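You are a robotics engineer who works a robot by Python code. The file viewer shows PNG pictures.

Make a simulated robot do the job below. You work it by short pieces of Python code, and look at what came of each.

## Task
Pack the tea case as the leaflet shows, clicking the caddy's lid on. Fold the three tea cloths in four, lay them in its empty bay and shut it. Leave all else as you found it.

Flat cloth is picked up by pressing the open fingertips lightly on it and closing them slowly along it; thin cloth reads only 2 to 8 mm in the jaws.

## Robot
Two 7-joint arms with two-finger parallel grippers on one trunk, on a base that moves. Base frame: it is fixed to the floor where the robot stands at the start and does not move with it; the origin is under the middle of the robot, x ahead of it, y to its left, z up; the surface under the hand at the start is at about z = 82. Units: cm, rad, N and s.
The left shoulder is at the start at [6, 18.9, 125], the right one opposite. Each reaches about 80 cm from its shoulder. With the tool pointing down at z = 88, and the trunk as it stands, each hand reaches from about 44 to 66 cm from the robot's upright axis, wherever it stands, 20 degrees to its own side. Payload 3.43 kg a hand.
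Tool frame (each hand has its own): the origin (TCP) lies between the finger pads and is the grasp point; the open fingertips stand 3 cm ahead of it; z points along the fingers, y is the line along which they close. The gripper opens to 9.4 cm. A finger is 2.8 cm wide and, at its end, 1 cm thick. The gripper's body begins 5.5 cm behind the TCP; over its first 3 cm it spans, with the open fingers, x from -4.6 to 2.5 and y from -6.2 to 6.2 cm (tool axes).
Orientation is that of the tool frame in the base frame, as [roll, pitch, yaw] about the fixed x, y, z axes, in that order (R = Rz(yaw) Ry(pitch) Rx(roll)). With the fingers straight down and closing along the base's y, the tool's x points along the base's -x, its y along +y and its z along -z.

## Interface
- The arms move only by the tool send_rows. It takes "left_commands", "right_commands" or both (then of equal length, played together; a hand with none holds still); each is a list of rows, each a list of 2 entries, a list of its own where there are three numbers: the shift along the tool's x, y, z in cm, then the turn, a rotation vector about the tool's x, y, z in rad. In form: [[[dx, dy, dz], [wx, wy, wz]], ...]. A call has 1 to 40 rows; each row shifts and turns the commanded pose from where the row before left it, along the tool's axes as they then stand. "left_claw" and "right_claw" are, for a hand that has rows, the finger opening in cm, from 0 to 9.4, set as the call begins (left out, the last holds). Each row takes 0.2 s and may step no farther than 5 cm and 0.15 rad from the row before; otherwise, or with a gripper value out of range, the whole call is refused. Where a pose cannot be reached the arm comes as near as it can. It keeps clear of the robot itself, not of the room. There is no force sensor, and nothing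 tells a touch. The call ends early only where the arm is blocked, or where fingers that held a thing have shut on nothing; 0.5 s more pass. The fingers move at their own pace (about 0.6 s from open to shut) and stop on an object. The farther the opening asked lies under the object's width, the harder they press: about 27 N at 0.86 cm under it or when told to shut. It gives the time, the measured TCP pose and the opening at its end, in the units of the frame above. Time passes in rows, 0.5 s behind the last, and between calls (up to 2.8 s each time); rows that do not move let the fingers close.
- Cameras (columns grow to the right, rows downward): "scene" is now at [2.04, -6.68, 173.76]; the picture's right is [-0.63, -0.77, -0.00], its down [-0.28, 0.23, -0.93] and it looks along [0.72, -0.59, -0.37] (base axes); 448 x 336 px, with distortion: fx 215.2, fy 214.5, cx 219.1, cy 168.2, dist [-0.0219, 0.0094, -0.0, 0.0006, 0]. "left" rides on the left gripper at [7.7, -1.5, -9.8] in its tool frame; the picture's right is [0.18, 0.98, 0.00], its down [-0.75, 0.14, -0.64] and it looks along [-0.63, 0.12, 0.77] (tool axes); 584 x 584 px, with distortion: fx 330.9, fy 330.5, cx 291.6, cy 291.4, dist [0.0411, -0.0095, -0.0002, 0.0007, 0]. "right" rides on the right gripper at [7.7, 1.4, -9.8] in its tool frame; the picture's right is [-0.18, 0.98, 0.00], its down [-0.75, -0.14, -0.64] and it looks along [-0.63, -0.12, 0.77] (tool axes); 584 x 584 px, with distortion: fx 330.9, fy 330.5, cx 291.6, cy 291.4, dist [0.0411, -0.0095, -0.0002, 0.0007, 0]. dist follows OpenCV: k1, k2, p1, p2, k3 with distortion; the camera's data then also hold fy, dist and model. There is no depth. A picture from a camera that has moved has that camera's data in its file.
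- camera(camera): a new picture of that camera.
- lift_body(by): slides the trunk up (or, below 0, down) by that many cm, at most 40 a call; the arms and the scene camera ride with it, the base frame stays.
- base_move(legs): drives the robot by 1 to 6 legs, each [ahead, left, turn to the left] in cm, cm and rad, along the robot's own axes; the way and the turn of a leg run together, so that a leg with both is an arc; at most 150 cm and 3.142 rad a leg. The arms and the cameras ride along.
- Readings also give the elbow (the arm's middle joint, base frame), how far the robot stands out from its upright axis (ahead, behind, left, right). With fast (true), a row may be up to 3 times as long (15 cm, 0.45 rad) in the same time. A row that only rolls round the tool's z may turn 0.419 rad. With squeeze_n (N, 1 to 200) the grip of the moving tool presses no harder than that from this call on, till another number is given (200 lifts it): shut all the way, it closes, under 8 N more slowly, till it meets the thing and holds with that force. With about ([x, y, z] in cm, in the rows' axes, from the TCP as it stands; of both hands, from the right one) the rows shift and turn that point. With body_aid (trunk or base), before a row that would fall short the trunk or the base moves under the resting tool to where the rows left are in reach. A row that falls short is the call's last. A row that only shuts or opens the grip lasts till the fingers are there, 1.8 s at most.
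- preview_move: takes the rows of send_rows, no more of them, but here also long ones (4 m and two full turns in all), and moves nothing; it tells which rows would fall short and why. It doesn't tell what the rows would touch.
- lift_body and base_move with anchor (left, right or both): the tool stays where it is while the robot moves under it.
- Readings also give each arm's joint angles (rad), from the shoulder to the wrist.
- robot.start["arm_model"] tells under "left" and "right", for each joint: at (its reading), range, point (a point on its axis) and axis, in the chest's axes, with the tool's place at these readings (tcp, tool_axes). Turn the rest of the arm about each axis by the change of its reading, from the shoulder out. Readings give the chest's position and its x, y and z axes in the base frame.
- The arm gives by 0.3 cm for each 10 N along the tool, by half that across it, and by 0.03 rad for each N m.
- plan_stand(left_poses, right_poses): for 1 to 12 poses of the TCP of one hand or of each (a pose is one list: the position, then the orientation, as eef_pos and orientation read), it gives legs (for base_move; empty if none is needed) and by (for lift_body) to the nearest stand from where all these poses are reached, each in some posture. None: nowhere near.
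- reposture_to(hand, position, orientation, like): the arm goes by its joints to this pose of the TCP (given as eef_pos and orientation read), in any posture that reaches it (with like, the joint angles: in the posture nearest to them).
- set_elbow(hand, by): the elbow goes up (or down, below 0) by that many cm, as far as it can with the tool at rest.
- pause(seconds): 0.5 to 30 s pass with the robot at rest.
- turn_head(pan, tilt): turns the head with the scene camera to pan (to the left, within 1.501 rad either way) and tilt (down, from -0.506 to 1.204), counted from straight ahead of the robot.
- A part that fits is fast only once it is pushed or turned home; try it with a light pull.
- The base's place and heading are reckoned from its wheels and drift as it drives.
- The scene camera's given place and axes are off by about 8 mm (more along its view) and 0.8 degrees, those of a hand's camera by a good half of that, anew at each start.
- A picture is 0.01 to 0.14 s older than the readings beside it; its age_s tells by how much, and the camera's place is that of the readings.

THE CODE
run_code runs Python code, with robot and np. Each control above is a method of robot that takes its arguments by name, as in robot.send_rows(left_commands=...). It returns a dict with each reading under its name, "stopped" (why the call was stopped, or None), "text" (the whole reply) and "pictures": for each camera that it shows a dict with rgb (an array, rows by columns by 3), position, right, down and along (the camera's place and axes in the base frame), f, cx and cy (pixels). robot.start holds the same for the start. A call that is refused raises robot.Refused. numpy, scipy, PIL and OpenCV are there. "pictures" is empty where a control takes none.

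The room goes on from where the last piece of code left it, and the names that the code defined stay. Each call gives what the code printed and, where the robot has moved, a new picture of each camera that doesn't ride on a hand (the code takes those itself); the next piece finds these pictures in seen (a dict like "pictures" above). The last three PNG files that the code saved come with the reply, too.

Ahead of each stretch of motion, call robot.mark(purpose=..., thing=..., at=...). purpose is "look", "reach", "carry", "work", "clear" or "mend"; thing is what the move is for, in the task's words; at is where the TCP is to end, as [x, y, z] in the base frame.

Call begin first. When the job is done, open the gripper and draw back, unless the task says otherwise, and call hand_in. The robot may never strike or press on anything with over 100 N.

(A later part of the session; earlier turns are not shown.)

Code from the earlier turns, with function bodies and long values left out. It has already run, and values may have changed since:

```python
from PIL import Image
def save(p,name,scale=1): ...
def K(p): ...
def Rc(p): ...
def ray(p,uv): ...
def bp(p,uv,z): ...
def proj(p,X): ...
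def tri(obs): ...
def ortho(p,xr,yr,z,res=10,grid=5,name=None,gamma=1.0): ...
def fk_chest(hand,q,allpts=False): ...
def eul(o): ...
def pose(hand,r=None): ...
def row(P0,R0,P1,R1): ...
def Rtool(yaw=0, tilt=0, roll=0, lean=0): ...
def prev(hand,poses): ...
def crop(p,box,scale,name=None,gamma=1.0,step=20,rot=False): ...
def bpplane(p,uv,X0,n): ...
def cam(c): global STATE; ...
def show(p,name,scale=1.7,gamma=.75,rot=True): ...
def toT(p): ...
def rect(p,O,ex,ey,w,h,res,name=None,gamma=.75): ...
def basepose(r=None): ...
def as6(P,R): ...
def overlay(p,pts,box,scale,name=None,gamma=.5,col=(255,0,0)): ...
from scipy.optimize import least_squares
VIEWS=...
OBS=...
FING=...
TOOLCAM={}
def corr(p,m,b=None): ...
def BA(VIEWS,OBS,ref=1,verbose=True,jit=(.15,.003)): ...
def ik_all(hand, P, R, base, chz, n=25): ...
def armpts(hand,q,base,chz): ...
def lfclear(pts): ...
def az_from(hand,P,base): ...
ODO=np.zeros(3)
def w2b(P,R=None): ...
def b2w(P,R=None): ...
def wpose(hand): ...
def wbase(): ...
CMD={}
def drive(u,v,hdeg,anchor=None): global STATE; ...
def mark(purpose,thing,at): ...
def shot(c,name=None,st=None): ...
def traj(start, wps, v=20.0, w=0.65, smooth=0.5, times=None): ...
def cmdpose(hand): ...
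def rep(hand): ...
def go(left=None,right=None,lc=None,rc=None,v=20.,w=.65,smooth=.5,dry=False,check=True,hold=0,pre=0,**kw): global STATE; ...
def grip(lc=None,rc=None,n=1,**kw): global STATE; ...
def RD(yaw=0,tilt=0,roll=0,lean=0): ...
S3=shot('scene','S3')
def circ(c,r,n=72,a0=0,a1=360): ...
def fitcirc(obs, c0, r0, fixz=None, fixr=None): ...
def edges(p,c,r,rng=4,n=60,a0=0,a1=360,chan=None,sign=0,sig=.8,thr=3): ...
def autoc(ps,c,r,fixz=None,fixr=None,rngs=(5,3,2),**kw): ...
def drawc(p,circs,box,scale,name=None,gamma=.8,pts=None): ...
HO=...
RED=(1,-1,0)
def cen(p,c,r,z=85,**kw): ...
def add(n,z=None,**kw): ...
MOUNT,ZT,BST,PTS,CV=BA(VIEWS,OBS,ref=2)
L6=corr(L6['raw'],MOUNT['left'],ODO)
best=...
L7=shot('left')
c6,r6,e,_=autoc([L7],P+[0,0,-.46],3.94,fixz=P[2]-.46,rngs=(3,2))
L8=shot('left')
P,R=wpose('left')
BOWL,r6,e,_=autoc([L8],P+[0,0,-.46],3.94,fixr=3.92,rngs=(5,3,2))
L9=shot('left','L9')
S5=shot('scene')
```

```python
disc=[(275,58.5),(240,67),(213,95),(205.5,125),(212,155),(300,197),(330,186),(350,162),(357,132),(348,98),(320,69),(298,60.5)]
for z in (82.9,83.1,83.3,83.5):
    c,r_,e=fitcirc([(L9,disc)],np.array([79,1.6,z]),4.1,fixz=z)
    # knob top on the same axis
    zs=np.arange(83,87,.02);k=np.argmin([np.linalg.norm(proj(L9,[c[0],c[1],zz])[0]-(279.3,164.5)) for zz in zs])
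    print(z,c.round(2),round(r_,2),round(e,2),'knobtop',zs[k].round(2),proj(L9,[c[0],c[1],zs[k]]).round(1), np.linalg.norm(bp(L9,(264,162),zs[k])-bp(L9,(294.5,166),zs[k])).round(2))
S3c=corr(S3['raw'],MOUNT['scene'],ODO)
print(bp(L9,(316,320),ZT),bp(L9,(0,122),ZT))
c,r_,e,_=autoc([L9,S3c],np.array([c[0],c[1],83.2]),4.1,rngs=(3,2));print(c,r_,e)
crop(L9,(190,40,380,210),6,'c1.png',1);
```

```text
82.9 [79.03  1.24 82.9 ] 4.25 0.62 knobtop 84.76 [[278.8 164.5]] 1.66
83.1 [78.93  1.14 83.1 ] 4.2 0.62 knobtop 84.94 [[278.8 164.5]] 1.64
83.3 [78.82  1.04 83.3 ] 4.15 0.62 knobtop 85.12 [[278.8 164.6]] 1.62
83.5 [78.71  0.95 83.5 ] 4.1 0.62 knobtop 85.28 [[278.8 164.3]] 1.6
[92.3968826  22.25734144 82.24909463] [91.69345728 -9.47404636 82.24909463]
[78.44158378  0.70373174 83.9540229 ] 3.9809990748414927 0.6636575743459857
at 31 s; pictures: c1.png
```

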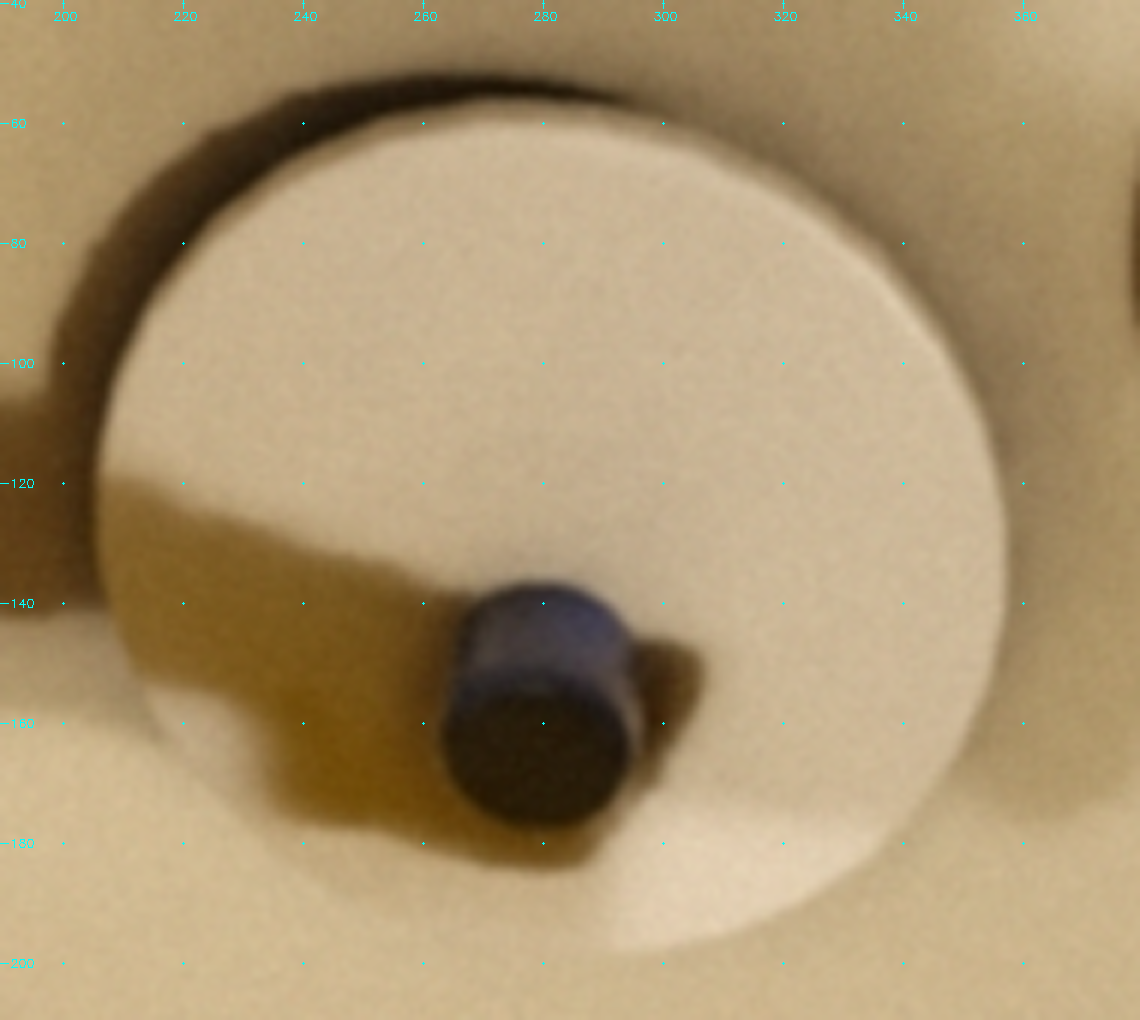

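```python
def sync(*hs):
    for h in (hs or ('left','right')): CMD.pop(h,None)
sync()
mark('reach',"the bowl's lid (step 3)",[78.3,.63,87.35])
go(left=[([78.3,.63,87.4],RD(39,20),7)],lc=4.2)
L10=shot('left','L10')
crop(L10,(120,80,460,360),3.5,'c1.png',1);
```

```text
left at [78.24  0.48 87.44] err [-0.06 -0.15  0.04] rot [-0.1  0.3  0.1] grip 4.18 q [ 1.11  1.53  0.02  0.76 -0.02  0.49  0.03] elb [ 55. -18. 122.] chest z 124.93 t 33.6
at 34 s; pictures: scene, c1.png
```

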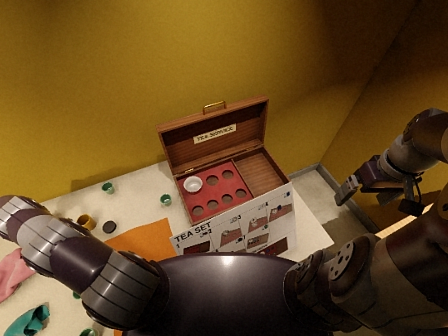

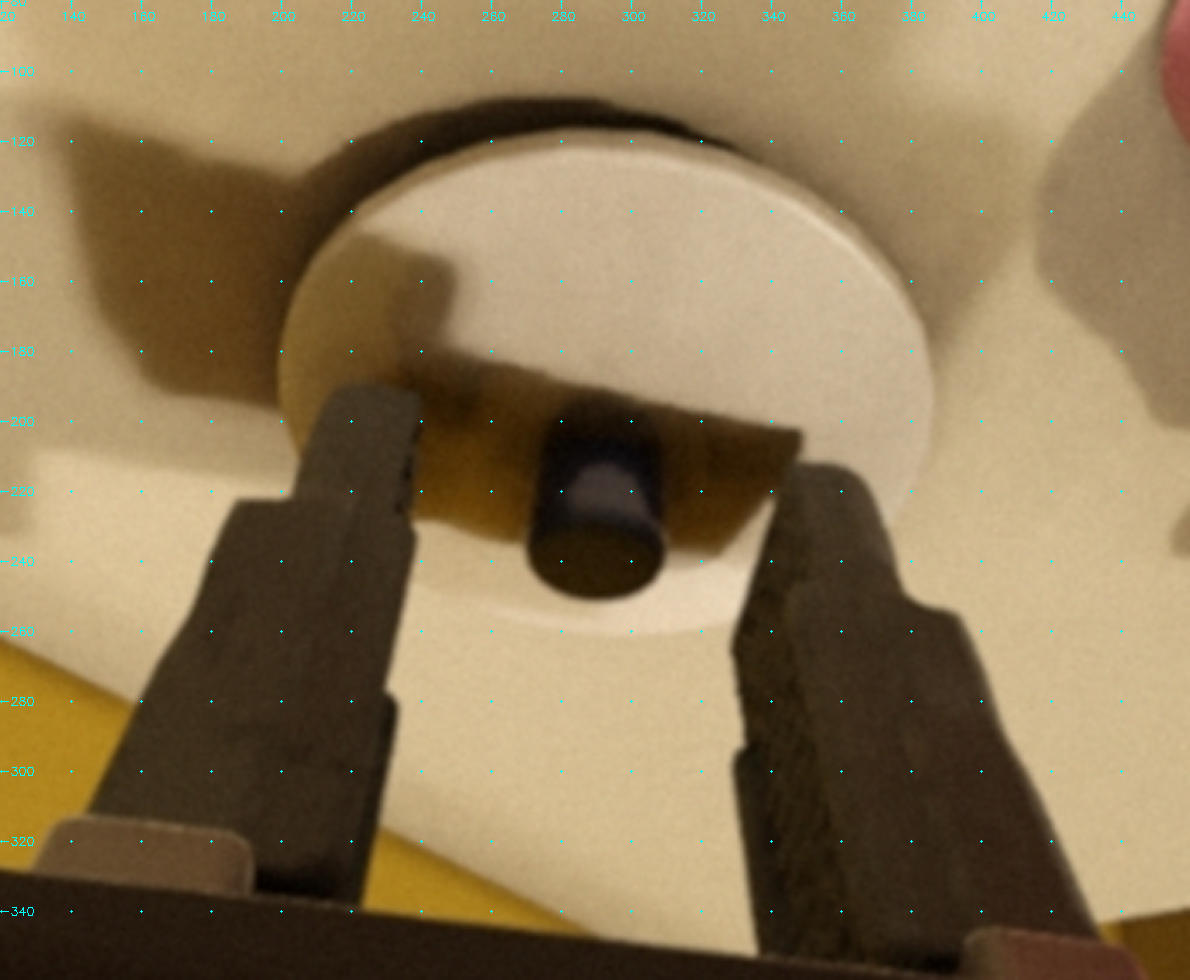

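```python
disc2=[(290,122),(250,129),(220,146),(203,170),(199.5,190),(204,208),(265,256),(300,260.5),(325,259),(378,225),(386,195),(378,169),(355,143),(325,126.5)]
c,r_,e=fitcirc([(L9,disc),(L10,disc2)],np.array([79,1.6,83.3]),4.1);print(c,r_,e)
print(tri([(L9,(279.3,164.5)),(L10,(290,238))]))
print(tri([(L9,(279.5,136.5)),(L10,(291,193))]))
P,R=wpose('left');print('tip',P+3*R[:,2],'low corner',P+3*R[:,2]+1.4*R[:,0])
```

```text
[78.53613843  0.79819259 83.79019522] 3.97152155688257 1.106378964809773
(array([78.78169181,  1.04544911, 85.141335  ]), [0.04076482419814765, 0.059708261882069465])
(array([79.48988674,  1.50898959, 81.64432778]), [1.0759240449189622, 1.2893018547938808])
tip [79.02164879  1.12066582 84.61576405] low corner [77.99768636  0.29086577 84.14360644]
at 34 s; pictures: none, as the robot has not moved
```

```python
go(left=[([78.3,.75,86.95],RD(39,20),3)],smooth=.2)
grip(lc=0,squeeze_n=15)
L11=shot('left')
P11,R11=wpose('left')
c,r_,e,ob=autoc([(L11,120,320)],np.array([78.8,1.03,83.35]),4.14,fixz=83.35,rngs=(4,2));print(c,r_,e)
crop(L11,(120,80,460,360),3.5,'c1.png',1);
```

```text
left at [78.32  0.57 87.01] err [ 0.02 -0.18  0.06] rot [-0.1  0.3  0.1] grip 4.18 q [ 1.11  1.56  0.    0.74 -0.02  0.5   0.03] elb [ 55. -18. 122.] chest z 124.93 t 34.2
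left at [78.31  0.62 86.99] err [ 0.01 -0.13  0.04] rot [-0.1  0.1 -0. ] grip 1.65 q [ 1.11  1.56  0.01  0.74 -0.01  0.49  0.02] elb [ 55. -18. 122.] chest z 124.93 t 36.0
[78.77123915  0.86031037 83.35      ] 4.054411815310958 0.506198619698923
at 36 s; pictures: scene, c1.png
```

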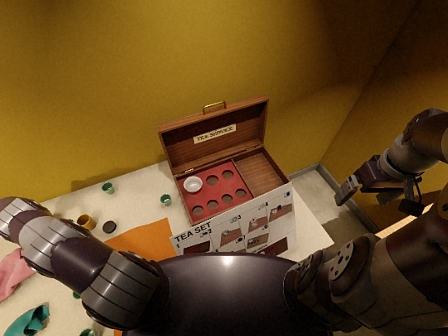

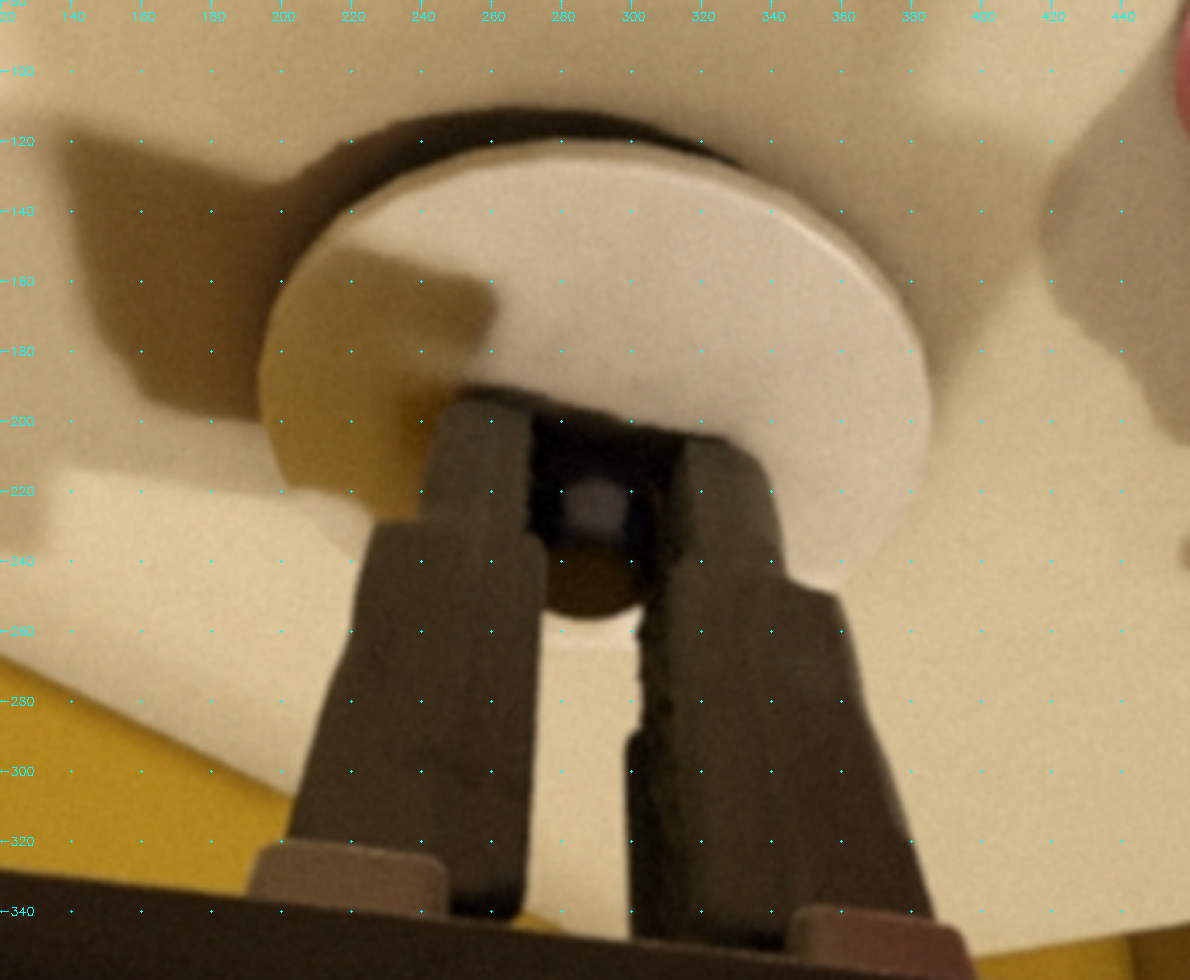

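```python
LIDT=R11.T@(np.array([78.78,.92,83.35])-P11);print(LIDT)
Rp=RD(-32,20)
tgt=np.array([67.3,-60.87,89.05])-Rp@LIDT;print(tgt)
sync()
mark('carry',"the bowl's lid (step 3)",tgt)
go(left=[([77.5,0,95],RD(38,20),12),([72,-25,99],RD(12,20)),([66,-52,99],RD(-25,20)),(tgt+[0,0,4],Rp,12)])
L12=shot('left','L12')
crop(L12,(0,0,584,400),2.4,'c1.png',.9);
```

```text
[ 0.71881548 -0.06113113  3.61073332]
[ 66.85793037 -60.52167973  92.68882883]
left at [ 67.06 -60.59  96.55] err [ 0.2  -0.07 -0.14] rot [ 0.2 -0.   0. ] grip 1.65 q [-0.12  0.53  0.73  1.54  0.6  -0.01 -0.6 ] elb [ 51. -50. 140.] chest z 124.91 t 41.7
at 42 s; pictures: scene, c1.png
```

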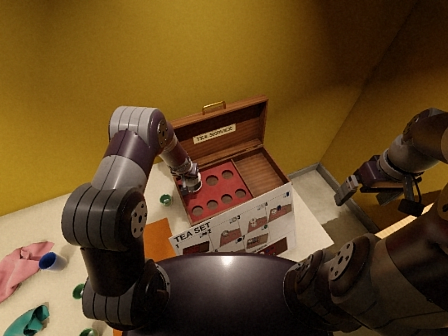

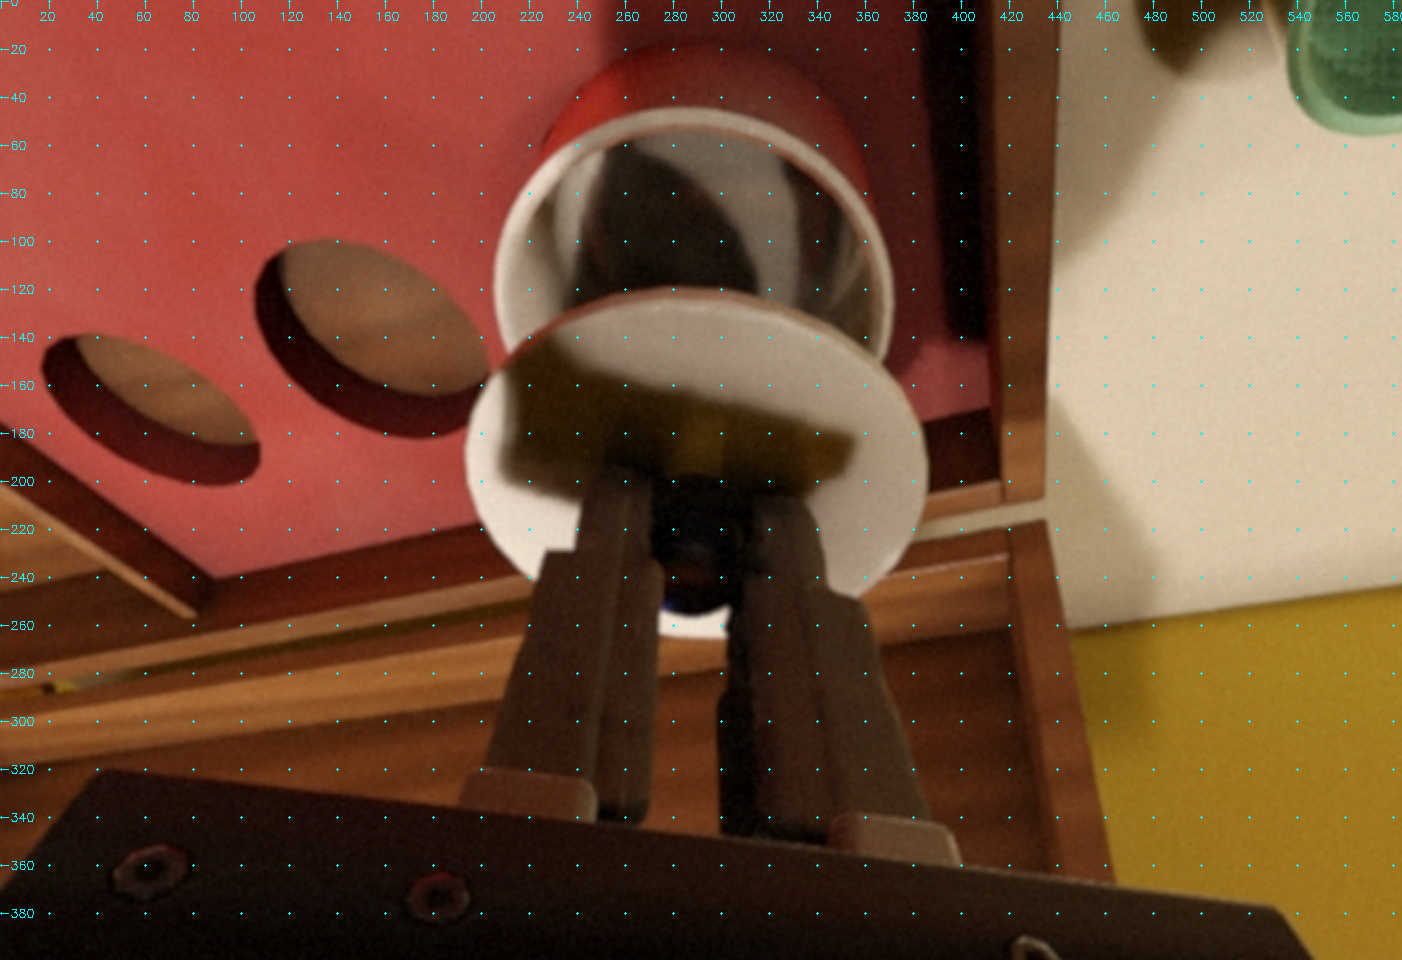

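```python
rim=[(285,44),(250,51),(220,73),(207,100),(205.5,120),(211,145),(367.5,145),(372,122),(363,88),(340,61),(312,47.5)]
for z in (88.5,88.7,88.9): print(fitcirc([(L12,rim)],np.array([67.3,-60.9,z]),3.92,fixz=z))
for n in ('h2','h3'):
    c,r_,e,obs=autoc([L12],PTS[n],HO[n][1],fixz=85.45,rngs=(8,4,2),chan=RED,sign=1);print(n,c.round(2),round(r_,2),round(e,2));add(n,L12=tuple(proj(L12,c)[0]))
P,R=wpose('left');print('lid',P+R@LIDT)
```

```text
(array([ 67.06332804, -61.05712528,  88.5       ]), np.float64(4.00392221861031), 0.5995525840077257)
(array([ 66.93691263, -60.99226532,  88.7       ]), np.float64(3.9496824258849372), 0.5995525644630953)
(array([ 66.81049727, -60.92740536,  88.9       ]), np.float64(3.8954426602774297), 0.5995525934498102)
h2 [ 66.82 -70.02  85.45] 2.86 0.22
h3 [ 66.55 -77.73  85.45] 2.66 0.16
lid [ 67.50224652 -60.9217338   92.90983852]
at 42 s; pictures: none, as the robot has not moved
```

```python
import inspect
def BA(VIEWS,OBS,ref=1,verbose=True,jit=(.15,.003)):
    names=list(OBS);sts=sorted({s for _,s in VIEWS.values()});vn=list(VIEWS)
    X0=[]
    for n in names:
        z,o=OBS[n]
        X0.append(tri([(VIEWS[v][0],uv) for v,uv in o.items()])[0] if z is None else bp(VIEWS[list(o)[0]][0],list(o.values())[0],82+z))
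    def unpack(x):
        m={c:x[6*i:6*i+6] for i,c in enumerate(['left','right','scene'])};zt,w,g=x[18:21];k=21
        b={s:x[k+3*i:k+3*i+3] for i,s in enumerate(sts)};k+=3*len(sts)
        j={v:x[k+6*i:k+6*i+6] for i,v in enumerate(vn)};k+=6*len(vn)
        return m,zt,w,g,b,j,x[k:].reshape(-1,3)
    byv={v:[(i,OBS[n][1][v]) for i,n in enumerate(names) if v in OBS[n][1]] for v in vn}
    def res(x,det=False):
        m,zt,w,g,b,j,X=unpack(x);out=[];D={}
        cv={v:corr(p,m[p['cam']]+j[v],b[s]) for v,(p,s) in VIEWS.items()}
        for v,l in byv.items():
            if not l: continue
            e=proj(cv[v],X[[i for i,_ in l]])-np.array([uv for _,uv in l]);out+=list((e/(.5 if v[0]=='S' else .8)).ravel())
            if det:
                for (i,_),ee in zip(l,e): D[(names[i],v)]=ee
        for i,n in enumerate(names):
            if OBS[n][0] is not None: out.append((X[i][2]-zt-OBS[n][0])/.1)
        for h in FING:
            q=corr(TOOLCAM[h],m[h])
            for (sx,sy),uv in FING[h]:
                e=proj(q,[sx*w,sy*4.72,g])[0]-np.array(uv);out+=list(e/1.2);D[('f',h,sx,sy)]=e
        out+=[(w-1.4)/.15,(g-3)/.6,(zt-82)/.5]
        for c in m: out+=list(m[c]/(np.array([.3]*3+[.005]*3) if c!='scene' else np.array([.6,.6,1]+[.01]*3)))
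        for s in sts: out+=list(b[s]/(np.array([.01,.01,1e-4]) if s==ref else np.array([1.5,1.5,.02])))
        for v in vn: out+=list(j[v]/np.array([jit[0]]*3+[jit[1]]*3))
        return (D,cv,j) if det else np.array(out)
    x0=np.r_[np.zeros(18),82,1.4,3,np.zeros(3*len(sts)+6*len(vn)),np.ravel(X0)]
    sol=least_squares(res,x0,loss='soft_l1',f_scale=1.5,x_scale='jac')
    m,zt,w,g,b,j,X=unpack(sol.x);D,cv,j=res(sol.x,True)
    if verbose:
        print('cost',round(sol.cost,1),'zt,w,tipz',np.round([zt,w,g],2))
        for c in m: print(c,m[c][:3].round(2),np.degrees(m[c][3:]).round(2))
        for s in b: print('station',s,b[s][:2].round(2),np.degrees(b[s][2]).round(2))
        print('large',{k:e.round(1).tolist() for k,e in D.items() if np.linalg.norm(e)>1.6})
    return m,zt,b,dict(zip(names,X)),cv
OBS['knobtop']=(None,{'L9':(279.3,164.5),'L10':(290,238),'L1':(559.5,381)})
add('caseBLt',L12=(435,206));add('divB',L12=(80,255.5))
add('tabFL',0,L9=(316,320),S2=(80.3,130))
M2,ZT2,B2,P2,CV2=BA(VIEWS,OBS,ref=2)
for n in list(HO)+['knobtop']: print(n,P2[n].round(2))
for nm,M in (('old',MOUNT),('new',M2)):
    a=corr(L12['raw'],M['left'],ODO);b=corr(L8['raw'],M['left'],ODO);l=corr(L11['raw'],M['left'],ODO)
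    for rr in (3.92,4.0):
        print(nm,rr,'rim L12',fitcirc([(a,rim)],np.array([67.3,-60.9,88.7]),3.92,fixr=rr)[0].round(2),'rim L8',autoc([b],BOWL,rr,fixr=rr,rngs=(3,2))[0].round(2))
    d12=[(285,124.5),(240,132),(207,155),(193.5,190),(203,221),(222,241),(288,265),(360,247),(380,222),(386,196),(375,165),(345,139),(315,128)]
    for z in (92.7,92.9,93.1): print(nm,'lid',[np.round(x,2) for x in fitcirc([(a,d12)],P+R@LIDT,4.1,fixz=z)])
```

```text
cost 38.3 zt,w,tipz [82.2   1.33  2.64]
left [0.1  0.42 0.48] [-0.32  0.34 -0.25]
right [0.15 0.22 0.36] [ 0.19  0.42 -0.16]
scene [-0.68  0.24 -0.5 ] [-0.53 -0.58  0.55]
station 0 [ 0.72 -1.28] -1.58
station 1 [ 0.28 -0.19] -0.88
station 2 [-0.  0.] 0.0
large {('f', 'right', -1, -1): [0.4, 1.9]}
h1 [ 67.53 -61.2   85.27]
h2 [ 67.1  -70.14  85.41]
h3 [ 66.85 -77.89  85.39]
c1 [ 56.15 -58.54  85.41]
c2 [ 55.92 -65.2   85.42]
c3 [ 55.6  -71.83  85.64]
c4 [ 55.39 -78.45  85.66]
knobtop [79.3   1.54 84.69]
old 3.92 rim L12 [ 66.87 -60.96  88.81] rim L8 [ 67.3  -60.84  88.74]
old 4.0 rim L12 [ 67.05 -61.05  88.51] rim L8 [ 67.33 -60.98  88.55]
old lid [array([ 67.82, -61.03,  92.7 ]), np.float64(4.19), np.float64(0.34)]
old lid [array([ 67.63, -60.94,  92.9 ]), np.float64(4.11), np.float64(0.34)]
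old lid [array([ 67.44, -60.85,  93.1 ]), np.float64(4.03), np.float64(0.34)]
new 3.92 rim L12 [ 67.11 -61.06  88.82] rim L8 [ 67.32 -60.97  88.7 ]
new 4.0 rim L12 [ 67.29 -61.16  88.52] rim L8 [ 67.27 -60.94  88.66]
new lid [array([ 68.07, -61.13,  92.7 ]), np.float64(4.19), np.float64(0.34)]
new lid [array([ 67.88, -61.04,  92.9 ]), np.float64(4.11), np.float64(0.34)]
new lid [array([ 67.69, -60.95,  93.1 ]), np.float64(4.03), np.float64(0.34)]
at 42 s; pictures: none, as the robot has not moved
```

```python
MOUNT,ZT,PTS,CV=M2,ZT2,P2,CV2
sync();P,R=wpose('left')
t=P+[-.6,-.08,0]
mark('carry',"the bowl's lid (step 3)",[t[0],t[1],92.5])
go(left=[([t[0],t[1],94.2],Rp,5),([t[0],t[1],92.5],Rp,3)])
L13=shot('left')
a=crop(L12,(150,60,430,320),2.6,None,1);b=crop(L13,(150,60,430,320),2.6,None,1);Image.fromarray(np.hstack([a,b])).save('c1.png')
```

```text
left at [ 66.47 -60.65  92.61] err [0.01 0.01 0.11] rot [-0.  -0.4  0.1] grip 1.67 q [-0.13  0.5   1.03  1.27  0.58 -0.01 -0.57] elb [ 50. -50. 136.] chest z 124.94 t 43.7
at 44 s; pictures: scene, c1.png
```

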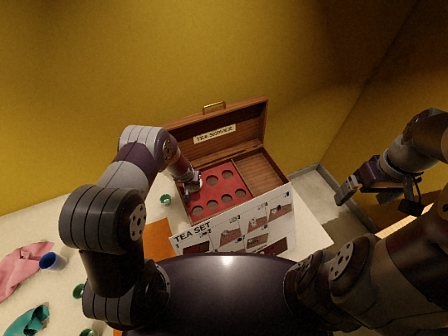

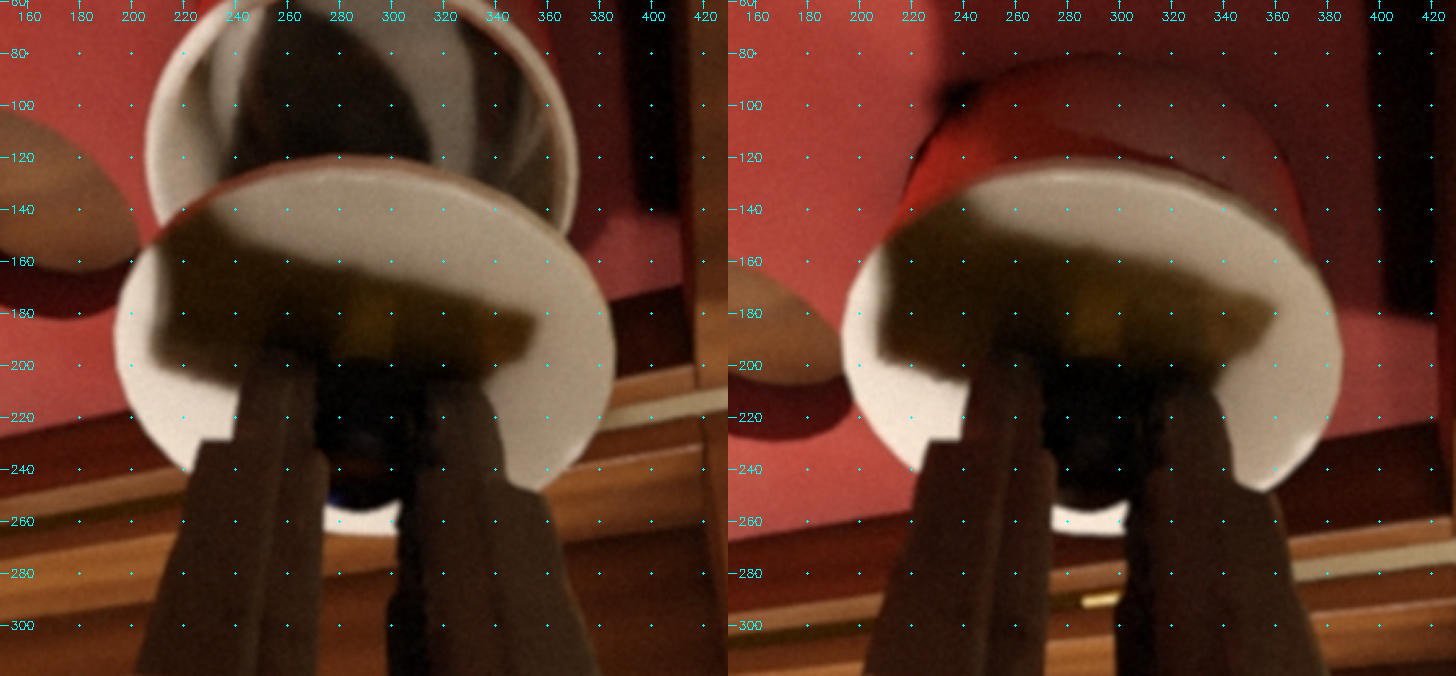

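```python
mark('clear',"the bowl's lid (step 3)",[66,-60.4,99])
grip(lc=4.5)
L14=shot('left')
a=crop(L13,(150,60,430,320),2.6,None,1);b=crop(L14,(150,60,430,320),2.6,None,1);Image.fromarray(np.hstack([a,b])).save('c1.png')
S3c=corr(S3['raw'],MOUNT['scene'],ODO)
print(tri([(CV['L0'],(252,278.5)),(S3c,(47.3,261))]))
c,r_,e,_=autoc([CV['L0'],S3c],tri([(CV['L0'],(252,278.5)),(S3c,(47.3,261))])[0],2.9,rngs=(3,2));print(c,r_,e)
for n in ['caddy','clid','cupA','cupB','cupC','cupD']: print(n,PTS[n].round(2))
```

```text
left at [ 66.43 -60.71  92.43] err [-0.03 -0.04 -0.07] rot [ 0.  -0.3  0.1] grip 4.47 q [-0.13  0.5   1.03  1.27  0.58 -0.02 -0.57] elb [ 50. -50. 136.] chest z 124.92 t 44.3
(array([59.72459601, -3.04871665, 89.19463093]), [0.9666821094108109, 0.41385920402772036])
[60.01637868 -3.01423229 89.2112561 ] 2.7601936123218276 0.34219019581743276
caddy [ 71.32 -15.46  87.69]
clid [ 66.47 -22.94  83.41]
cupA [ 66.65 -48.11  86.41]
cupB [ 83.21 -25.86  87.27]
cupC [ 45.55 -11.15  86.5 ]
cupD [ 31.7  -11.53  86.03]
at 44 s; pictures: scene, c1.png
```

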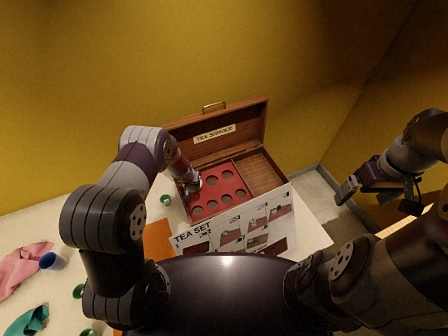

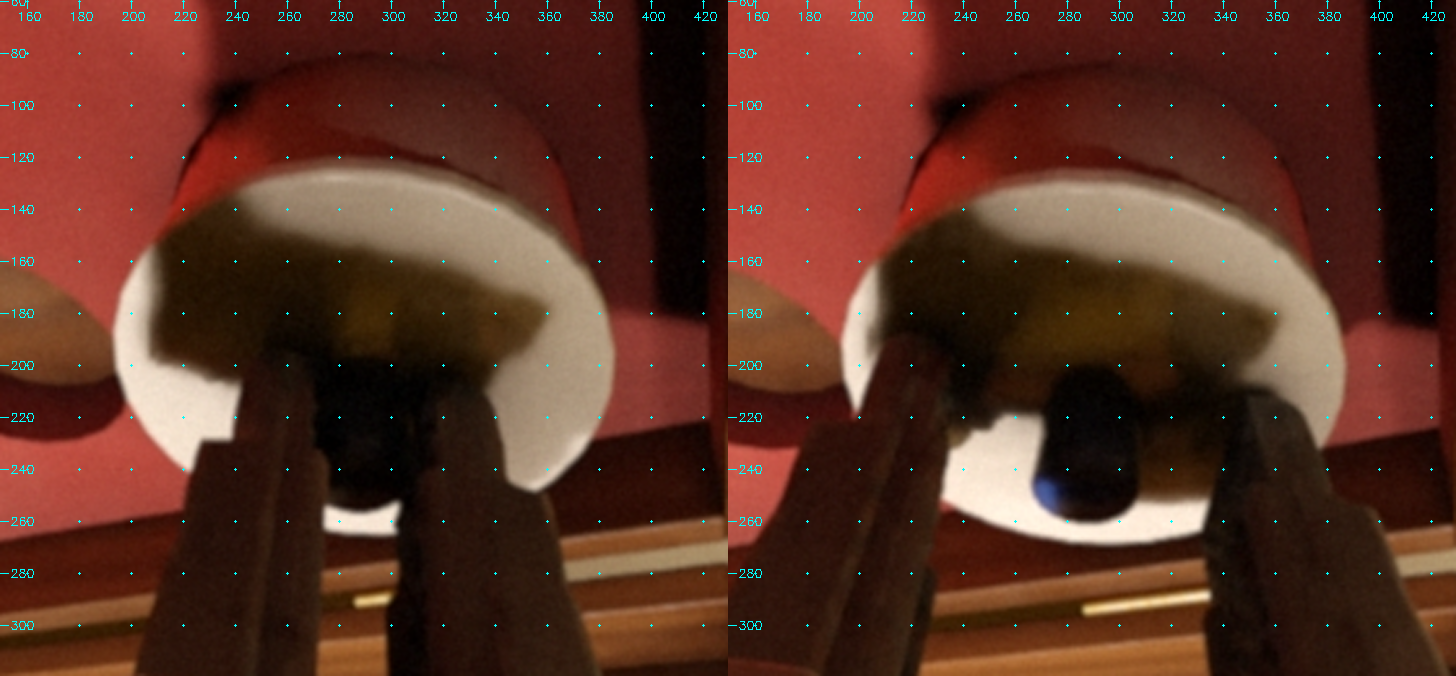

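```python
sync();P,R=wpose('left')
mark('reach','the blue cup (step 4)',[60,-3,97])
go(left=[(P+[-.8,.5,6],RD(-32,17),12),([62,-35,101],RD(-18,4)),([60,-8,100],RD(-2,0)),([60,-3,97],RD(0),12)],lc=8.0)
L15=shot('left','L15');S6=shot('scene')
crop(L15,(0,0,584,400),2.4,'c2.png',.8);crop(S6,(160,150,260,230),8,'c1.png',.9,step=10);
```

```text
left at [60.01 -2.95 96.88] err [ 0.01  0.05 -0.12] rot [-0.2  0.2  0.2] grip 7.96 q [ 1.3   0.94  0.16  1.49  0.    0.55 -0.85] elb [ 49. -16. 139.] chest z 125.23 t 49.6
at 50 s; pictures: scene, c2.png, c1.png
```

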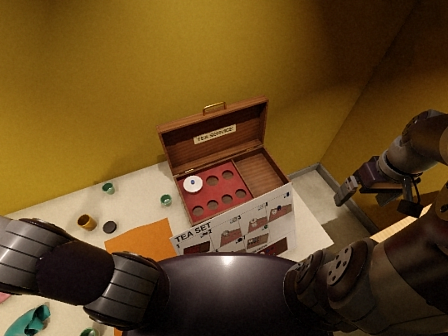

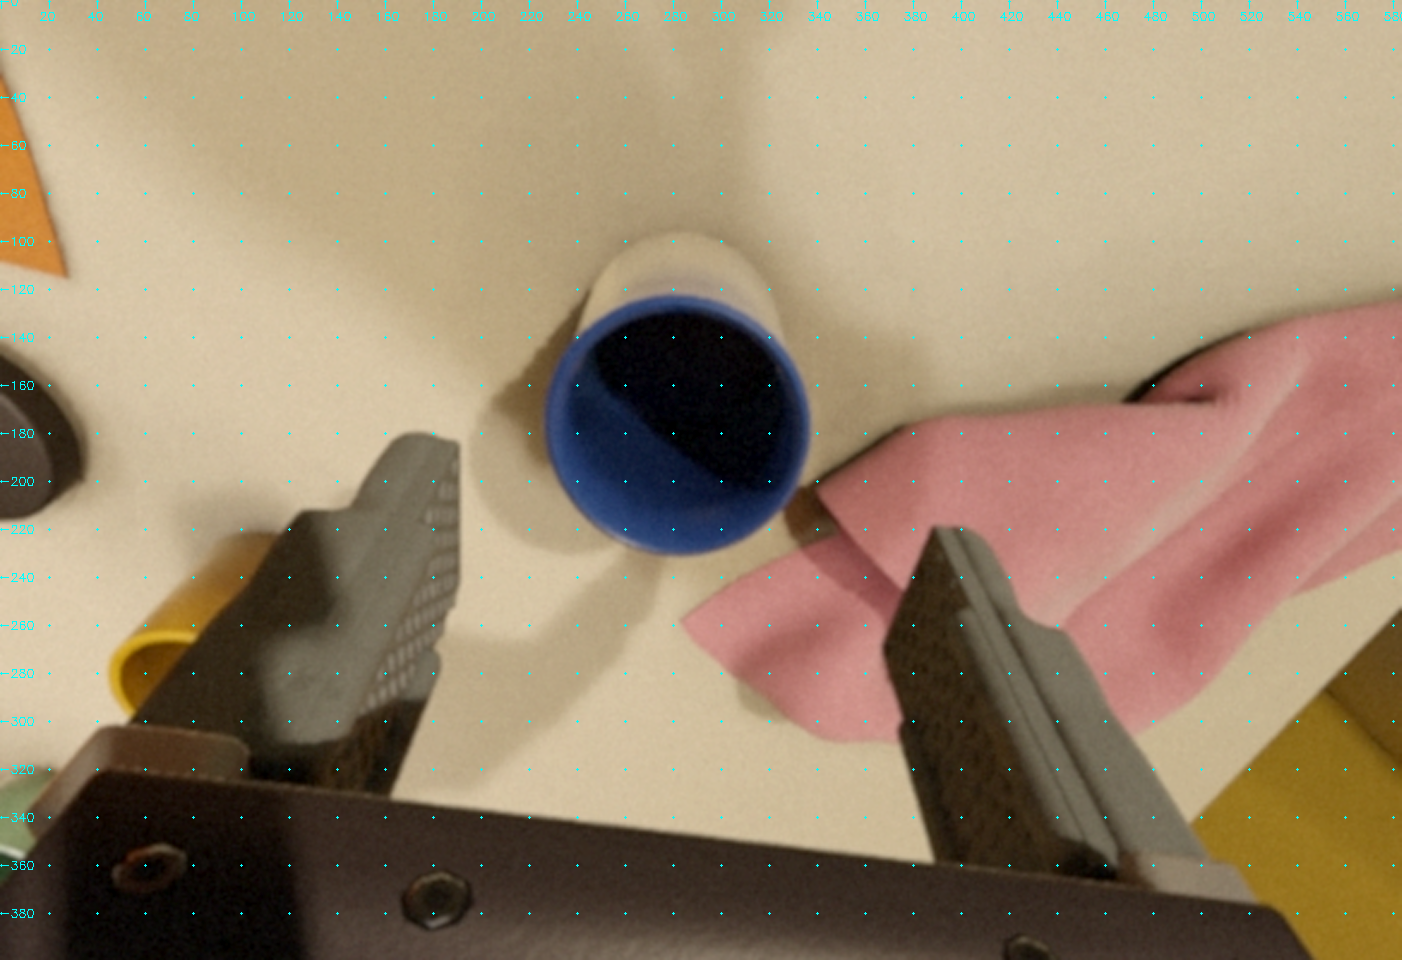

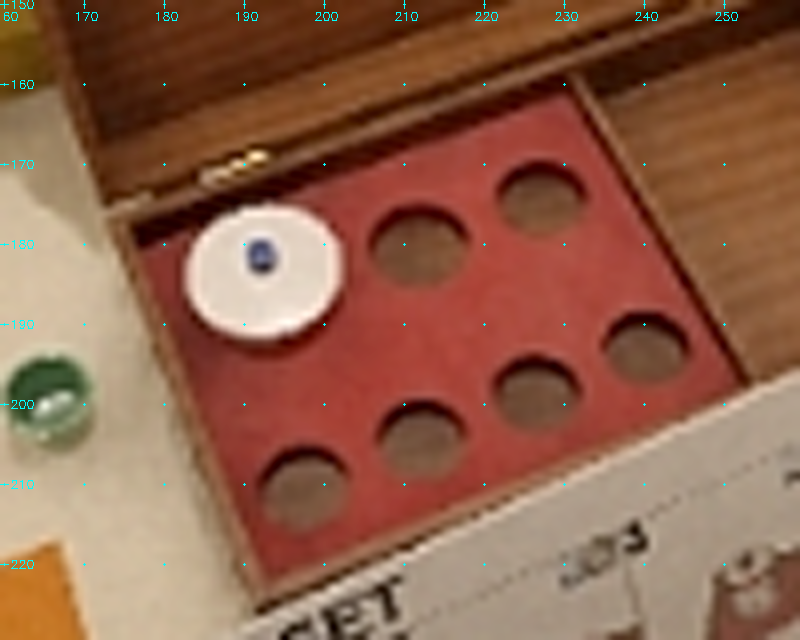

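```python
BLUE=(1,0,-1)
for z in (88.8,89.2):
    c,r_,e,ob=autoc([L15],np.array([60,-3,z]),2.8,fixz=z,rngs=(6,3,2),chan=BLUE,sign=1);print(c.round(2),r_,e)
    print(' base near edge',bp(L15,(283,96),ZT)-c)
c,r_,e,ob=autoc([L15,CV['L0'],S3c],np.array([60,-3,89.2]),2.8,rngs=(4,3,2),chan=BLUE,sign=1);print(c.round(2),r_,e)
print(bp(L15,(27.5,114.5),ZT+.15),PTS['oFL'])
add('oFL',L15=(27.5,114.5))
drawc(L15,[(c,r_),((c[0],c[1],ZT),2.5)],(200,70,360,250),5,'c1.png');
```

```text
[60.14 -3.24 88.8 ] 2.9936448850793815 0.31978384889457206
 base near edge [-2.87770717 -0.61148055 -6.59575113]
[59.98 -3.26 89.2 ] 2.9265075668779397 0.3269728002761555
 base near edge [-2.71677306 -0.5890464  -6.99575113]
[59.96 -3.23 89.21] 2.915884004493802 0.6304059803279187
[ 61.66205991 -19.88817851  82.35424887] [ 61.44911402 -19.59815664  82.37613649]
at 50 s; pictures: c1.png
```

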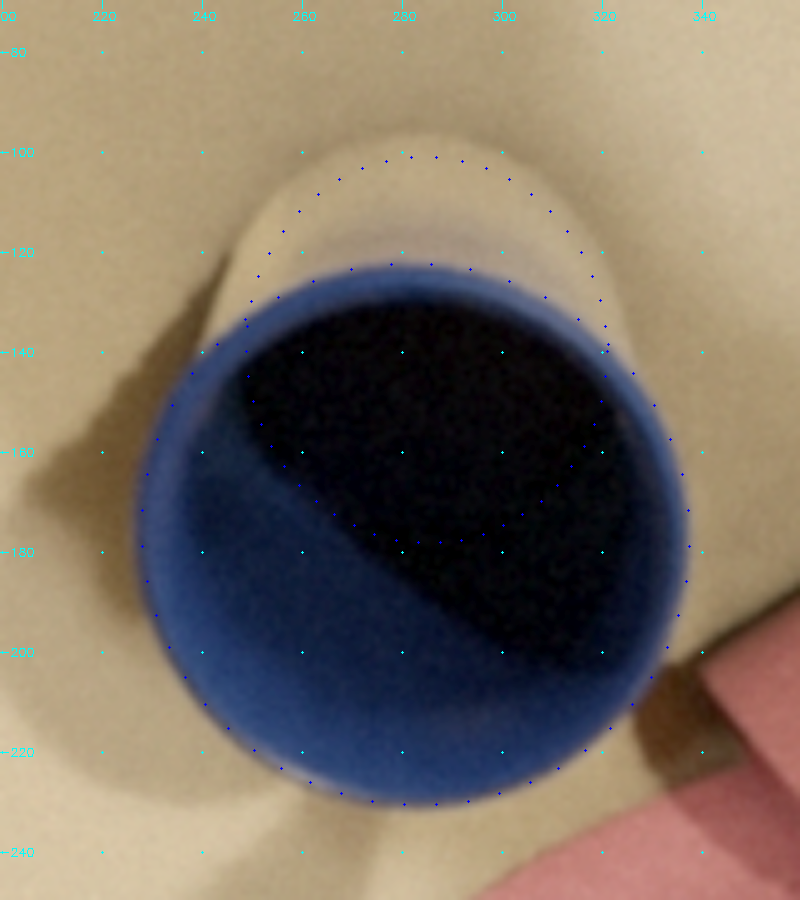

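```python
sync()
mark('reach','the blue cup (step 4)',[59.9,-3.25,88.7])
go(left=[([59.9,-3.25,88.7],RD(0),9)],lc=8.0)
L16=shot('left','L16')
c,r_,e,ob=autoc([L16],np.array([59.95,-3.25,89.2]),2.9,fixz=89.2,rngs=(8,4,2),chan=BLUE,sign=1,a0=20,a1=340);print(c.round(2),r_,e)
grip(lc=0,squeeze_n=15)
L17=shot('left');P17,R17=wpose('left')
a=crop(L16,(150,100,430,370),2.6,None,1);b=crop(L17,(150,100,430,370),2.6,None,1);Image.fromarray(np.hstack([a,b])).save('c1.png')
```

```text
left at [59.92 -3.23 88.75] err [0.02 0.02 0.05] rot [ 0.   0.1 -0.3] grip 7.96 q [ 1.3   1.13  0.2   1.37 -0.    0.44 -0.86] elb [ 50. -14. 132.] chest z 125.24 t 51.5
[60.07 -3.18 89.2 ] 2.9418475613125654 0.4926634526975877
left at [59.96 -3.21 88.71] err [0.06 0.04 0.01] rot [ 0.   0.1 -0.3] grip 5.83 q [ 1.3   1.13  0.2   1.37 -0.    0.44 -0.85] elb [ 50. -14. 132.] chest z 125.23 t 52.9
at 53 s; pictures: scene, c1.png
```

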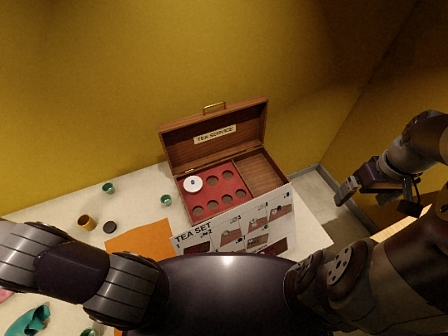

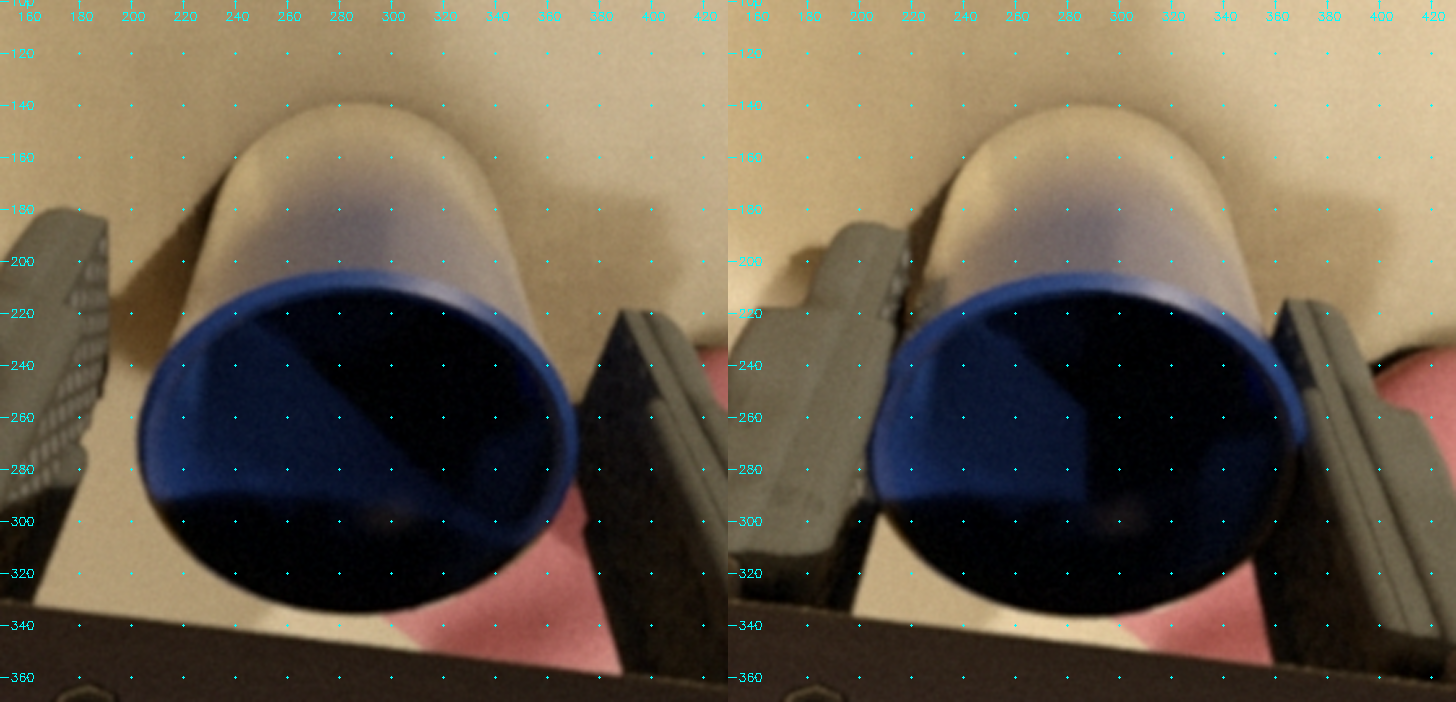

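```python
c,r_,e,ob=autoc([L17],np.array([60.05,-3.2,89.2]),2.93,fixz=89.2,rngs=(4,3,2),chan=BLUE,sign=1,a0=110,a1=250,fixr=2.93);print(c.round(2),r_,e)
PT=R17.T@(np.array([c[0],c[1],ZT])-P17);print(PT)
Rp=RD(-80);tgt=np.array([67.0,-70.1,83.45])-Rp@PT
sync()
mark('carry','the blue cup (step 4)',tgt)
go(left=[([60,-4,97],RD(-1),14),([61,-30,101],RD(-35)),([63.5,-60,100.5],RD(-70)),([tgt[0],tgt[1],99],Rp,15),([tgt[0],tgt[1],96],Rp,10)])
L18=shot('left','L18')
crop(L18,(0,0,584,400),2.4,'c2.png',.8);
```

```text
[60.1  -3.14 89.2 ] 2.93 0.5230100716123968
[-0.15723899  0.07157315  6.50547936]
left at [ 66.99 -70.    95.91] err [ 0.09 -0.04 -0.09] rot [ 0.  -0.2  0.1] grip 5.79 q [-0.28  1.07  0.1   1.33 -0.    0.64 -0.67] elb [ 53. -57. 136.] chest z 125.21 t 58.9
at 59 s; pictures: scene, c2.png
```

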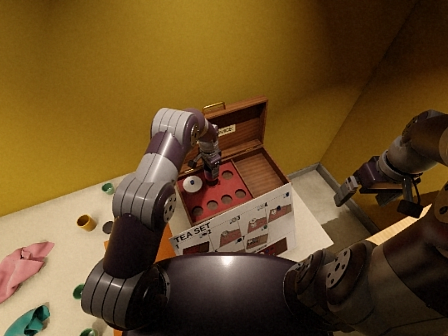

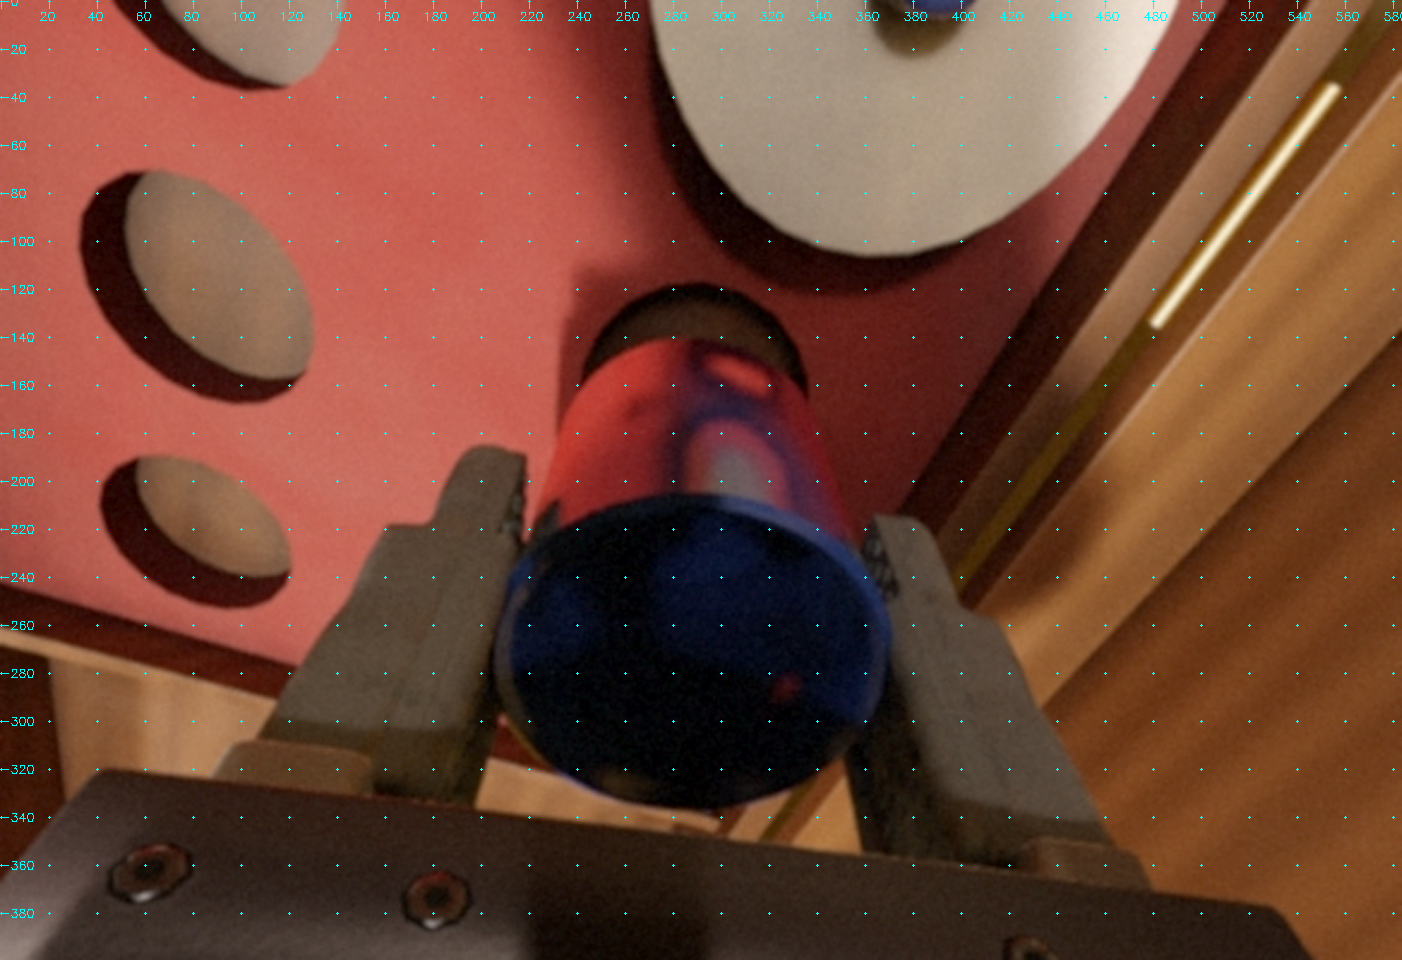

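```python
for n,kw in (('c3',{}),('c4',{}),('h2',dict(a0=35,a1=170))):
    c,r_,e,obs=autoc([L18],PTS[n],HO[n][1],fixz=85.45,rngs=(8,4,2),chan=RED,sign=1,**kw);print(n,c.round(2),round(r_,2),round(e,2),PTS[n].round(2))
    if n!='h2': add(n,L18=tuple(proj(L18,c)[0]))
ch,_,e,obs=autoc([L18],c,2.86,fixz=85.45,fixr=2.86,rngs=(3,2),chan=RED,sign=1,a0=35,a1=170);print('h2',ch,e)
P,R=wpose('left');B=P+R@PT;print('base centre',B)
cb,rb,e,ob=autoc([L18],B,2.7,fixz=B[2],rngs=(4,3,2),chan=RED,sign=-1,a0=45,a1=165);print('base fit',cb,rb,e)
cl,rl,e,ob=autoc([L18],np.array([67.25,-61.1,88.9]),4.13,fixr=4.13,rngs=(10,4,2),a0=170,a1=350);print('bowl lid',cl,rl,e)
drawc(L18,[(ch,2.86),(cb,rb)],(210,90,370,220),6,'c1.png');
```

```text
c3 [ 55.82 -71.88  85.45] 2.39 0.22 [ 55.6  -71.83  85.64]
c4 [ 55.62 -78.5   85.45] 2.38 0.18 [ 55.39 -78.45  85.66]
h2 [ 67.21 -70.17  85.45] 2.87 0.18 [ 67.1  -70.14  85.41]
h2 [ 67.20134398 -70.15460851  85.45      ] 0.18233454524395923
base centre [ 67.11537841 -70.13418895  89.40481976]
base fit [ 67.15135107 -70.30750525  89.40481976] 2.943878087960887 0.6977359654577543
bowl lid [ 67.43319478 -61.23358058  89.00521473] 4.13 0.19287089413423533
at 59 s; pictures: c1.png
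```

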